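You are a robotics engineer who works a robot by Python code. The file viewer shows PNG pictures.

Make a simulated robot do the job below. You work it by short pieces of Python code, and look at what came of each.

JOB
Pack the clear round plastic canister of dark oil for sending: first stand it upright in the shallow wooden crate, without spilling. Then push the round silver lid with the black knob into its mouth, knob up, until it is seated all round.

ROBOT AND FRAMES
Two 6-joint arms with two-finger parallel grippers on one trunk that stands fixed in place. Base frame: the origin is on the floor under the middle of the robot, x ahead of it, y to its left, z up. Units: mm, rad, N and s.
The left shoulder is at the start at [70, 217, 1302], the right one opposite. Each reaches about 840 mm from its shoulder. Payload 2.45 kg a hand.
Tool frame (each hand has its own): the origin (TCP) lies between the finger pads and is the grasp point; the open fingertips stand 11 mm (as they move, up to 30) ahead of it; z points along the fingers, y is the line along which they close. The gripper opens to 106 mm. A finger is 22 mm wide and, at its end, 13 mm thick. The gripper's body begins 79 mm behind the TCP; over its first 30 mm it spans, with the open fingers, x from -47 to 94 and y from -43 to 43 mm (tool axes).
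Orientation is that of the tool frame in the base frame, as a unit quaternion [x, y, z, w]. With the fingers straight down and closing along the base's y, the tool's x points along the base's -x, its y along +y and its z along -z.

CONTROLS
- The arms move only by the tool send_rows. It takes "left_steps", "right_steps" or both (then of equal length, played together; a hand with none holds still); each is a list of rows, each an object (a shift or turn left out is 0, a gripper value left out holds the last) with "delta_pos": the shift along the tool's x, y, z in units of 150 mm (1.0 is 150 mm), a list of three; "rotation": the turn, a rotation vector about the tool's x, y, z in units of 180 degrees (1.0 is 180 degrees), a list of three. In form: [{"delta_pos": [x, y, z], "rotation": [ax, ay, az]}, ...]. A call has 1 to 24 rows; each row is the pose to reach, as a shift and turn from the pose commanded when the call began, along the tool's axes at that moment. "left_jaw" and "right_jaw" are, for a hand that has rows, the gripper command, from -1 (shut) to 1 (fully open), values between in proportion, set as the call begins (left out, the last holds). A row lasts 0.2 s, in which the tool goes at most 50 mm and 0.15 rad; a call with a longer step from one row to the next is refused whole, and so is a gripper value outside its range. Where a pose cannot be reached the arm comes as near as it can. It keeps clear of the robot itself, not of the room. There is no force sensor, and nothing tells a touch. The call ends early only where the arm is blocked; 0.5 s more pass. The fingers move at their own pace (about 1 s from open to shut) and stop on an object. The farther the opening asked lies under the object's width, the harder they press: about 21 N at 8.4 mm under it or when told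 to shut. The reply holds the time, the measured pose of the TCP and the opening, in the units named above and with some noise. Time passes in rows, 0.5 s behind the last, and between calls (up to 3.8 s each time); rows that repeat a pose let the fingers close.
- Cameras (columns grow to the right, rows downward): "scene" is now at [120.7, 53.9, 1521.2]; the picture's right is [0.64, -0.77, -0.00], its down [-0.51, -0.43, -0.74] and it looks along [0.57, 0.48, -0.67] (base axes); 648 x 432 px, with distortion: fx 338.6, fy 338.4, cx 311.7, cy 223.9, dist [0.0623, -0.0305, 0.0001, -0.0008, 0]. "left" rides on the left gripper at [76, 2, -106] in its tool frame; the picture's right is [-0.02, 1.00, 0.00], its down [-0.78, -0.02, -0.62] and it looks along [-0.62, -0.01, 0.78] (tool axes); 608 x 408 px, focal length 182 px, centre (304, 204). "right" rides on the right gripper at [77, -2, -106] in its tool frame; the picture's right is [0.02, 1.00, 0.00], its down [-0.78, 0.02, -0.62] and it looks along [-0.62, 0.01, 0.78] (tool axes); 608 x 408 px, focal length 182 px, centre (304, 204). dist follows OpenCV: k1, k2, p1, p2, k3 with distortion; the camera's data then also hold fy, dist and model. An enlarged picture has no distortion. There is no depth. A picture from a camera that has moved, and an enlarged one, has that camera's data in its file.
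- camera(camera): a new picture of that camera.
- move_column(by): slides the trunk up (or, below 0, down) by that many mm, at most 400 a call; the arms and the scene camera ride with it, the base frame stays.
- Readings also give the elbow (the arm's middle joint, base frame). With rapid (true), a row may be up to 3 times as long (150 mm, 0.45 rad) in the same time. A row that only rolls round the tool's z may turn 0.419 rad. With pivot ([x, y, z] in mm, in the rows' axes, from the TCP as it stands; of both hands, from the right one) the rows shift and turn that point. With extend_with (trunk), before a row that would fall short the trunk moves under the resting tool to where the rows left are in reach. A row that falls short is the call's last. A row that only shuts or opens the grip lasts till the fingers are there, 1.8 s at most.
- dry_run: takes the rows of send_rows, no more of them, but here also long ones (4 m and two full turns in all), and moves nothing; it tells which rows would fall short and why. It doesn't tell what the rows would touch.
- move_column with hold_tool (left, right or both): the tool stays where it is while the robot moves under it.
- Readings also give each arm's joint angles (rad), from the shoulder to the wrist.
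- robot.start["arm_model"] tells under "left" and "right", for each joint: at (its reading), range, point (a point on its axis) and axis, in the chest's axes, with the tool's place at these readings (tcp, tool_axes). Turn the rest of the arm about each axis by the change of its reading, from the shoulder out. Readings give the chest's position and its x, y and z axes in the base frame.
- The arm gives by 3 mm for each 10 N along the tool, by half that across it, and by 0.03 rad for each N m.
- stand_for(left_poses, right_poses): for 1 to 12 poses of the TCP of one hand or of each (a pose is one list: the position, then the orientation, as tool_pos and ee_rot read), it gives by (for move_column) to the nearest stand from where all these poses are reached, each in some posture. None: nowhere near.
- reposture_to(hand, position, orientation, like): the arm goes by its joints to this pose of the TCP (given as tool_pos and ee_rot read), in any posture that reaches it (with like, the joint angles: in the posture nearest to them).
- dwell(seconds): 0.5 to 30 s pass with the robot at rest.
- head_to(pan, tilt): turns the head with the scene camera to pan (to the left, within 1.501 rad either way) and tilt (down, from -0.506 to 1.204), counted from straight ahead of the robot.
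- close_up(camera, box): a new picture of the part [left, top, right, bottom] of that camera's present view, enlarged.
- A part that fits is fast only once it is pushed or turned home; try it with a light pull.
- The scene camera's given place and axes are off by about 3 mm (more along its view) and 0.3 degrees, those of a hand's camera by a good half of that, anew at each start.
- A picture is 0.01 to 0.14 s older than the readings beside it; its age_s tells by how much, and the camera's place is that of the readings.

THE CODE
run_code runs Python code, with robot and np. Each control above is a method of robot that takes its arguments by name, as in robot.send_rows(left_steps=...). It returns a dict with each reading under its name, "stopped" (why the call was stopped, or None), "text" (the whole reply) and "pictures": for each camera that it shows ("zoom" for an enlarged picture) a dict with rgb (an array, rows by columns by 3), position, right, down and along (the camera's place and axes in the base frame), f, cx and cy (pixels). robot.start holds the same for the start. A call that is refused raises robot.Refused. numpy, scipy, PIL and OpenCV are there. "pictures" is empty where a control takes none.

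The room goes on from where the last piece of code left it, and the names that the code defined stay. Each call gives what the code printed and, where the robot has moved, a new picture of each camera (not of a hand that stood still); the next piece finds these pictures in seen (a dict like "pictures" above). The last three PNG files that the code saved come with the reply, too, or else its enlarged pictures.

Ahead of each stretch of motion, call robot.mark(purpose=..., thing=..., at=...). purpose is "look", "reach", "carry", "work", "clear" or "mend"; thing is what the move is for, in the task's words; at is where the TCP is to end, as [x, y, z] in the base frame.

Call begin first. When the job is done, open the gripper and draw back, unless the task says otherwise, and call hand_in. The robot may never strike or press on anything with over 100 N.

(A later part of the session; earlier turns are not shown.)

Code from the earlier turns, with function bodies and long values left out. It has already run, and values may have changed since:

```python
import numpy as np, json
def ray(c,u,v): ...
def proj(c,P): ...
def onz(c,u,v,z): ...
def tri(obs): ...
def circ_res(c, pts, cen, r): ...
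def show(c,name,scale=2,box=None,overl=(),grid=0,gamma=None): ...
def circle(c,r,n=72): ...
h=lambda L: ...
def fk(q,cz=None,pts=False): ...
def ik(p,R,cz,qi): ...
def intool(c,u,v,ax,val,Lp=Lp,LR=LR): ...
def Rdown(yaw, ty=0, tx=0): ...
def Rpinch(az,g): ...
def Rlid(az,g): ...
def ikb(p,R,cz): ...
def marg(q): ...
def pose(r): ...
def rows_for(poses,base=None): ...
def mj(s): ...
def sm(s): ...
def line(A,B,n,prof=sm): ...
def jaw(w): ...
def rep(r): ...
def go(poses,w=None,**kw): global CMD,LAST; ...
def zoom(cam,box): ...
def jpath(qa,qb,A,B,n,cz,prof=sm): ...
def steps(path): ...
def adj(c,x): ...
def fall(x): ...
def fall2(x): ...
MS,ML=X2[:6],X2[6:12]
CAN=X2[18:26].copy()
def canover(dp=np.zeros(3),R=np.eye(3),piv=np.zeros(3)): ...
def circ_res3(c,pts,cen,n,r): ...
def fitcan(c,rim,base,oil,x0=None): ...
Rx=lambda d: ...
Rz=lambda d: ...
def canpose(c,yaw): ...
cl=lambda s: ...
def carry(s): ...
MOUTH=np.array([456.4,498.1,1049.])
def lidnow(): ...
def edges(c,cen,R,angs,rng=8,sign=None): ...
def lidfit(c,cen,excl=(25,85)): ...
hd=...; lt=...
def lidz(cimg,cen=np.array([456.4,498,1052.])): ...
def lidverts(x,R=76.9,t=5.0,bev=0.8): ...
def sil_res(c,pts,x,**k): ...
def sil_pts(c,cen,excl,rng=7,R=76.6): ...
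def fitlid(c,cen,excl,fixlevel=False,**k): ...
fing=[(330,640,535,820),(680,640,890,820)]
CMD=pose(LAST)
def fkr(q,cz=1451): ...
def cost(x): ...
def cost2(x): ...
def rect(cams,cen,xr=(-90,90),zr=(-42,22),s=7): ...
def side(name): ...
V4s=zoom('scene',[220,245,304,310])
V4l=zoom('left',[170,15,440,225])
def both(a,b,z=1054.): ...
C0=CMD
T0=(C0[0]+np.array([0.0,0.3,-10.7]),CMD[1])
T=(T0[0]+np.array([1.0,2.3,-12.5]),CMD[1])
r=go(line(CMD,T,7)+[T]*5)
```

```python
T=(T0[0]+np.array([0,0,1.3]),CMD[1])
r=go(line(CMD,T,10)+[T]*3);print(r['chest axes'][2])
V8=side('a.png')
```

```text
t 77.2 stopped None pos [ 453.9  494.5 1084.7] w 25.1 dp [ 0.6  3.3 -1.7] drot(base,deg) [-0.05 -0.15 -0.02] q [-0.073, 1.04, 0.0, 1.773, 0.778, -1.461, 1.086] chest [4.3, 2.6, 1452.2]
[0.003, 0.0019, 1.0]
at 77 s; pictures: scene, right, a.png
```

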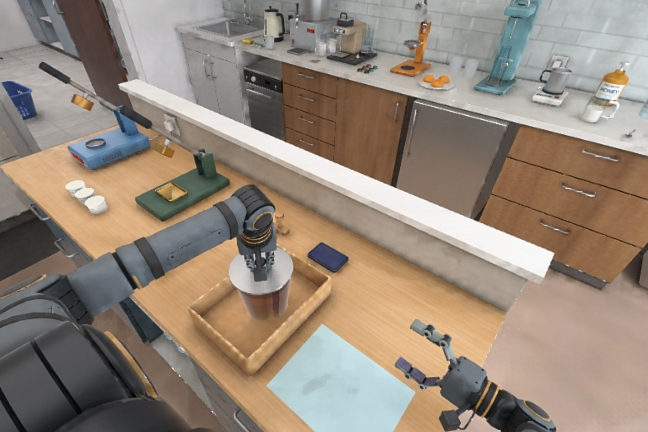

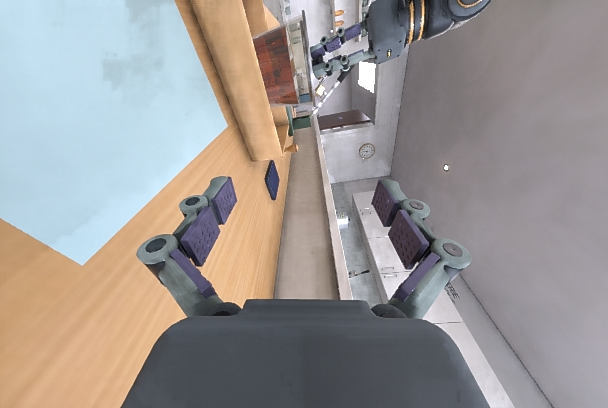

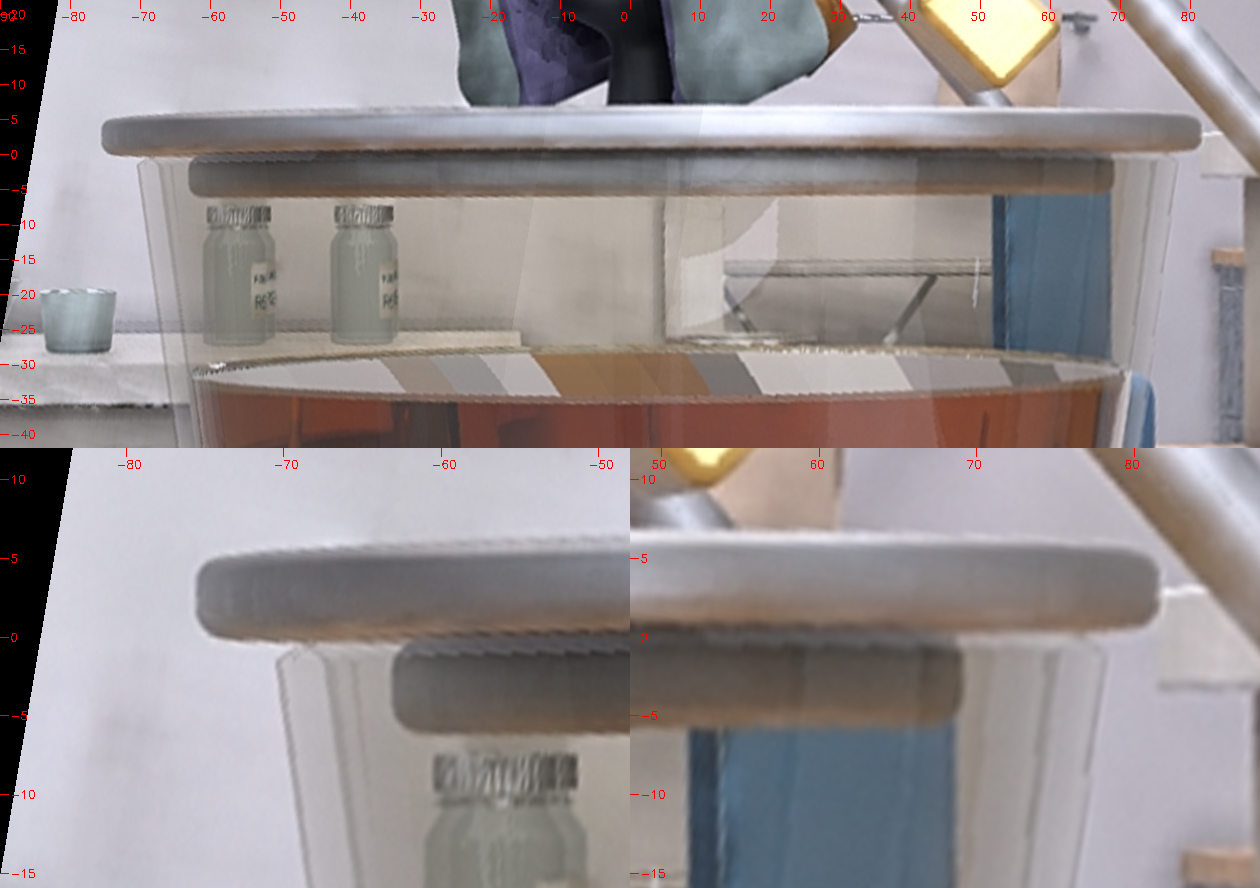

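```python
robot.mark(purpose='work',thing='round silver lid with the black knob',at=[454,493,1082.5])
Ta=(T0[0]+np.array([0.4,0,0]),CMD[1])
T=(Ta[0]+np.array([1.0,2.3,-12.5]),CMD[1])
path=[]
A=CMD
for s in sm(np.arange(1,9)/8):
    z=A[0][2]+(T[0][2]-A[0][2])*s;k=cl((Ta[0][2]-z)/12.5)
    p=Ta[0]+(T[0]-Ta[0])*k;p[2]=z;path.append((p,CMD[1]))
r=go(path+[T]*2);print(r['chest axes'][2])
r=go([T]*4,w=44);print(r['chest axes'][2])
V9=side('a.png')
UPL=(Ta[0]+np.array([0,0,95.])-np.r_[hd,0]*15,CMD[1])
print(ikb(*UPL,1451))
```

```text
t 79.3 stopped None pos [ 454.   493.7 1083.9] w 25.1 dp [-0.7  0.2 11.3] drot(base,deg) [ 0.15 -0.31 -0.02] q [-0.044, 0.998, 0.0, 1.744, 0.744, -1.471, 1.051] chest [0.4, -0.0, 1452.3]
[-0.0006, -0.001, 1.0]
t 85.1 stopped None pos [ 455.2  494.8 1079.9] w 47.3 dp [0.5 1.3 7.3] drot(base,deg) [ 0.12 -0.44 -0.25] q [-0.054, 1.002, 0.0, 1.742, 0.745, -1.456, 1.051] chest [2.1, 0.1, 1452.7]
[0.0009, -0.0001, 1.0]
(array([-0.12990739,  1.47982582,  0.        ,  1.92649203,  1.15913977,
       -1.39700267,  1.29218573]), np.float64(3.5967657350618498e-12))
at 85 s; pictures: scene, left, a.png
```

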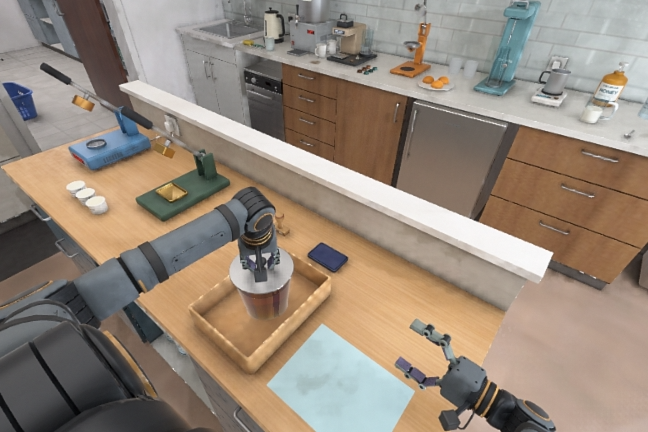

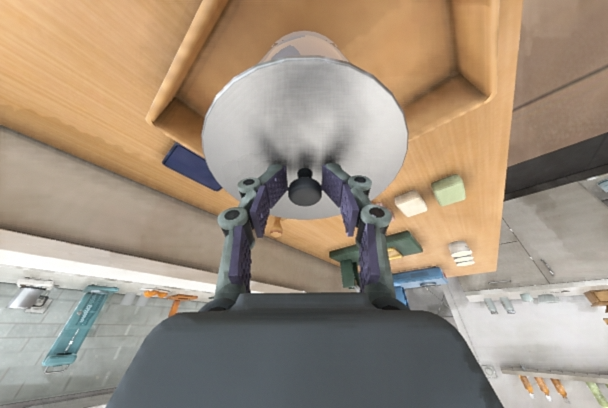

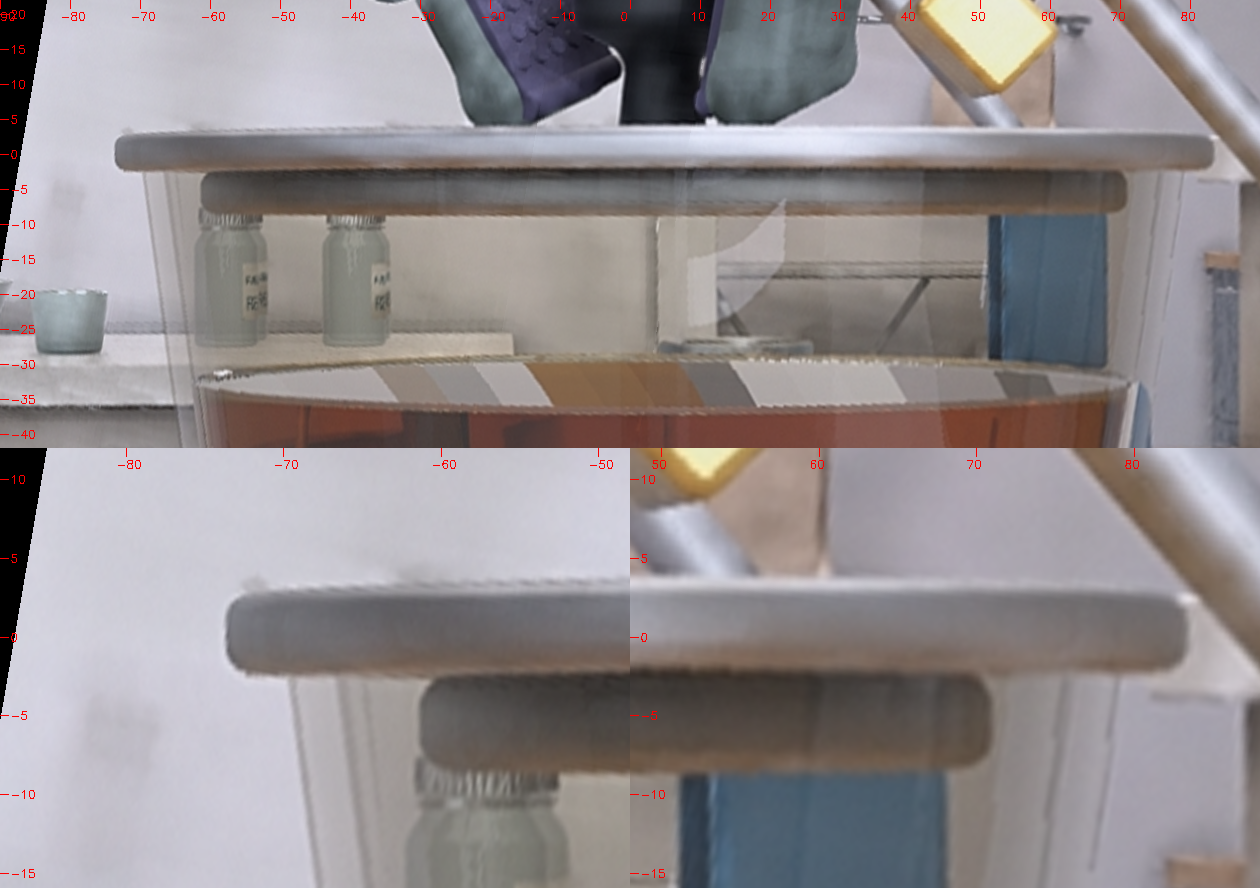

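```python
UPL=(Ta[0]+np.array([12,0,85.]),CMD[1]);print(np.round(ikb(*UPL,1451)[0],2))
robot.mark(purpose='clear',thing='round silver lid with the black knob',at=np.round(UPL[0]).tolist())
A=CMD;path=[]
for s in mj(np.arange(1,16)/15):
    z=A[0][2]+(UPL[0][2]-A[0][2])*s;k=cl((Ta[0][2]-z)/12.5)
    p=Ta[0]+(T[0]-Ta[0])*k;p[2]=z;p[0]+=12*sm(cl((z-Ta[0][2]-25)/60));path.append((p,CMD[1]))
d=robot.dry_run(left_steps=rows_for(path));print(d['text'])
if 'would fall short' not in d['text']:
    r=go(path);print(r['chest axes'][2])
    VF=side('a.png')
    Fs=zoom('scene',[178,235,346,385]);show(Fs,'b.png',2)
    F2=zoom('scene',[220,245,304,310]);print(lidz(F2));show(adj(F2,MS),'c.png',2,overl=[(circle(MOUTH,76.4),(255,0,0)),(circle(MOUTH-[0,0,29.5],CAN[5]),(0,255,255))])
```

```text
[ 0.09  1.13  0.    1.82  0.9  -1.64  1.09]
every row is in reach
t 88.3 stopped None pos [ 465.   494.1 1169.2] w 43.4 dp [-0.7  2.9 -0.9] drot(base,deg) [-0.26 -0.25 -0.05] q [0.047, 1.19, 0.0, 1.831, 0.948, -1.583, 1.121] chest [4.9, 2.3, 1453.5]
[0.0028, 0.0018, 1.0]
(array([-9.50000e-01,  1.05529e+03]), 0.36)
at 88 s; pictures: scene, left, a.png, b.png, c.png
```

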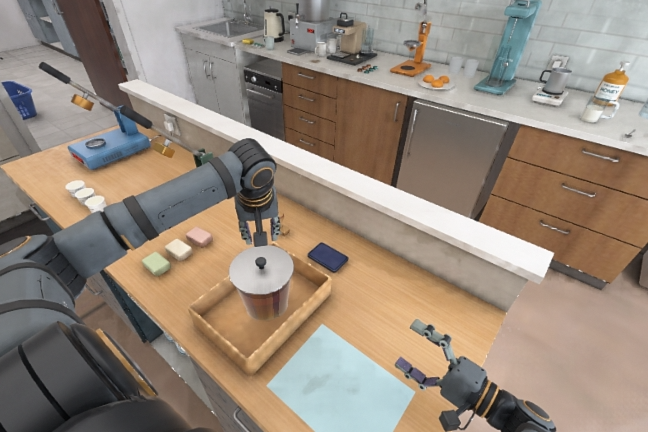

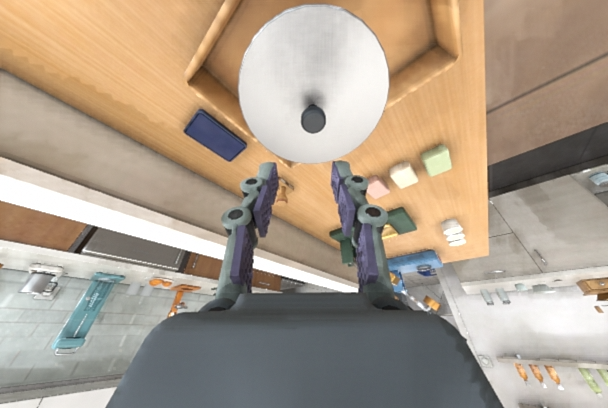

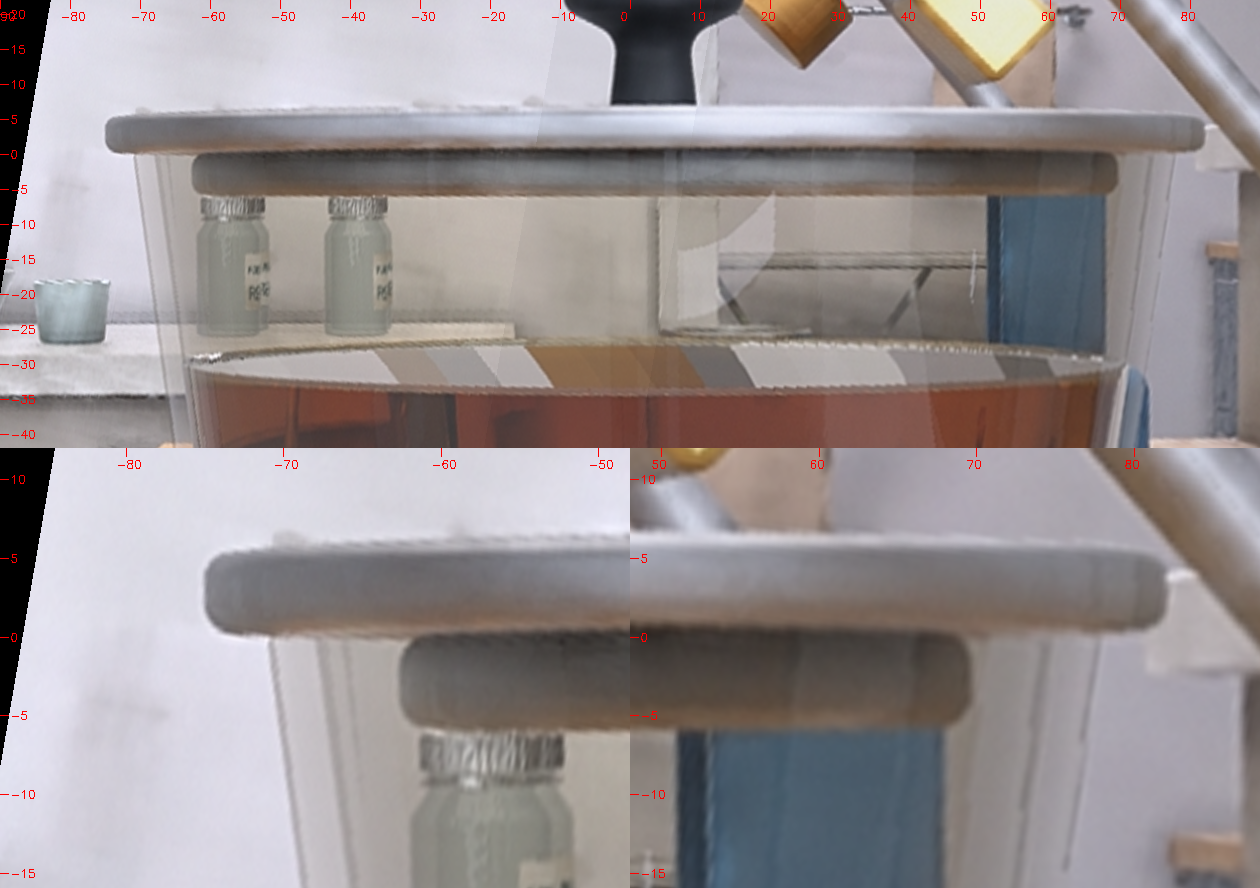

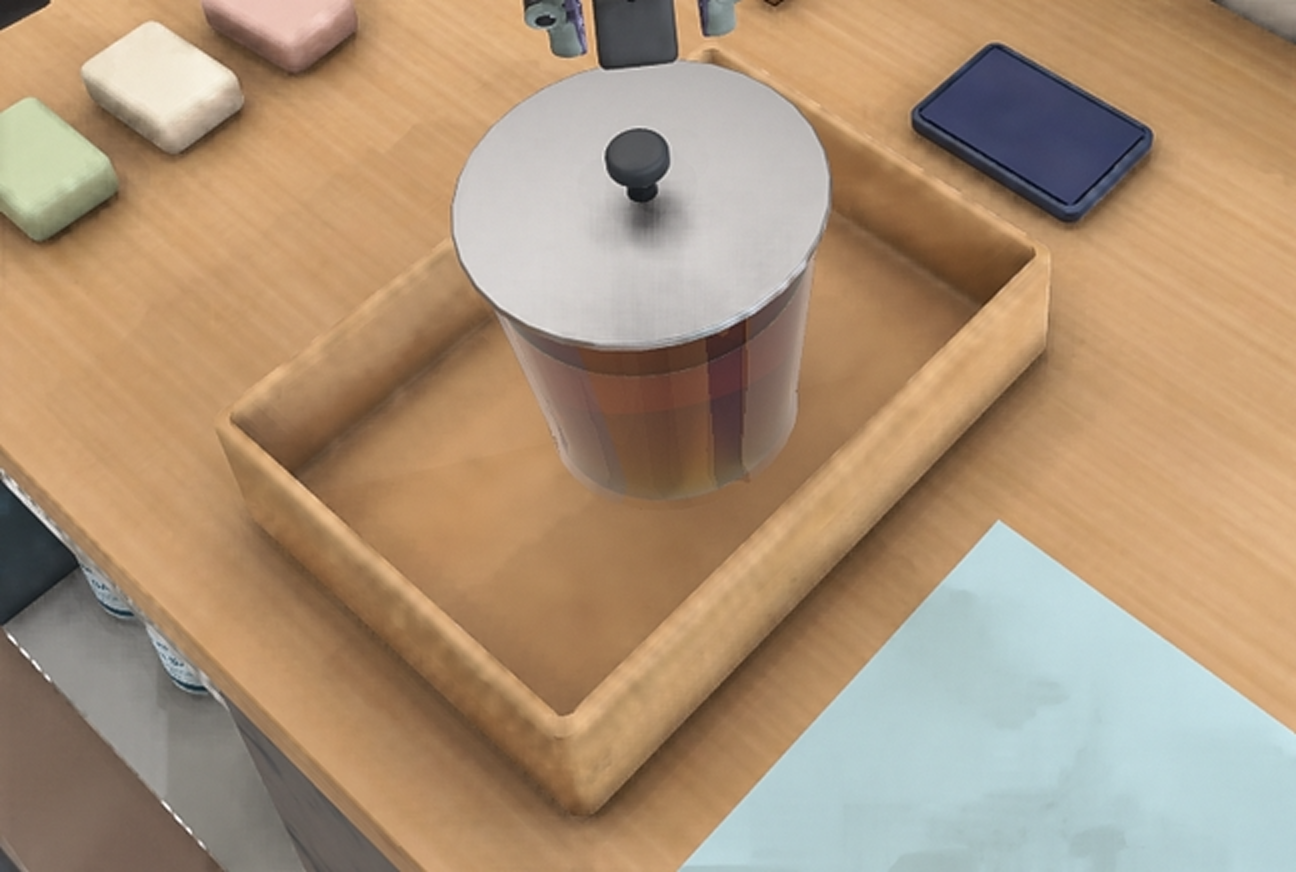

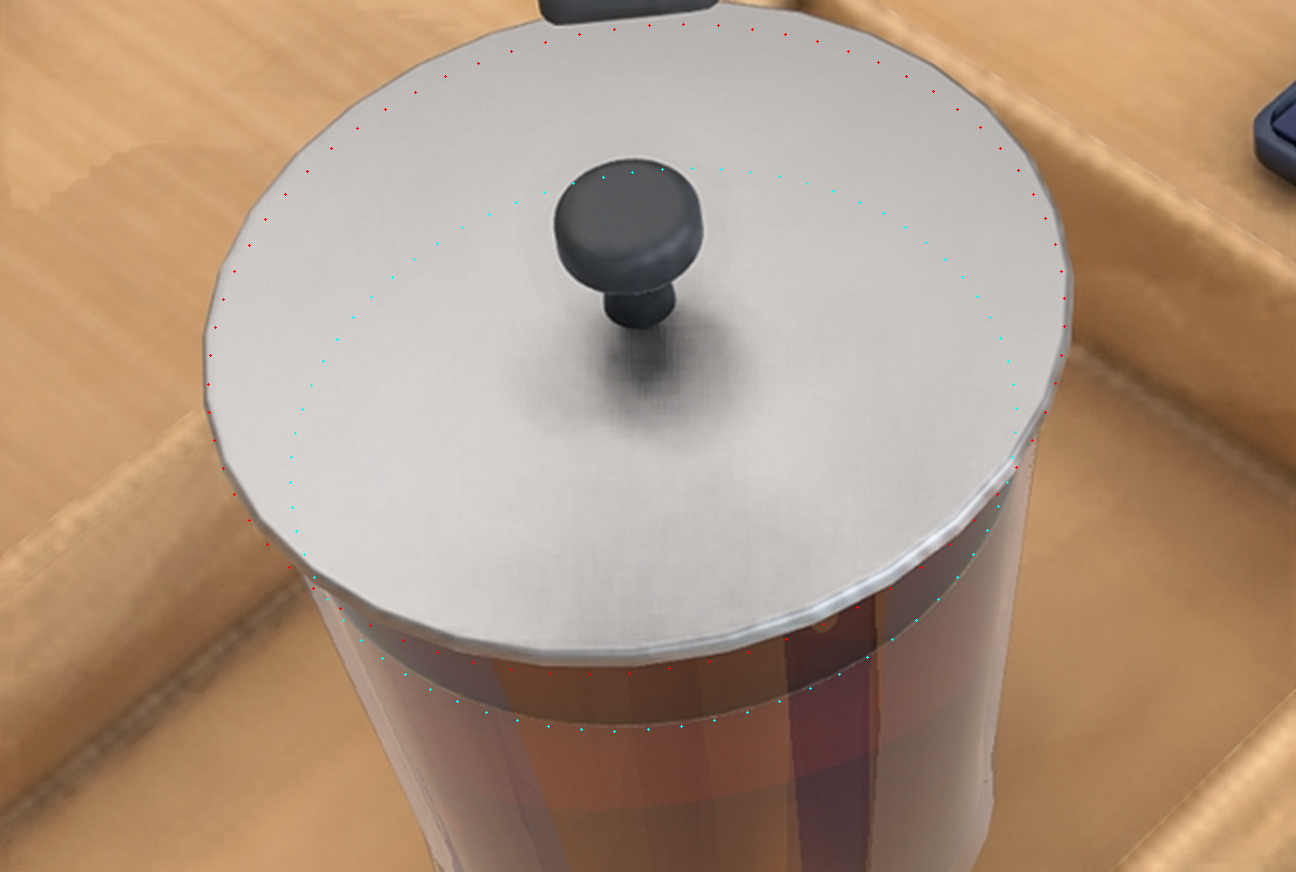

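Request:
hand_in()

```text
Handed in.
```

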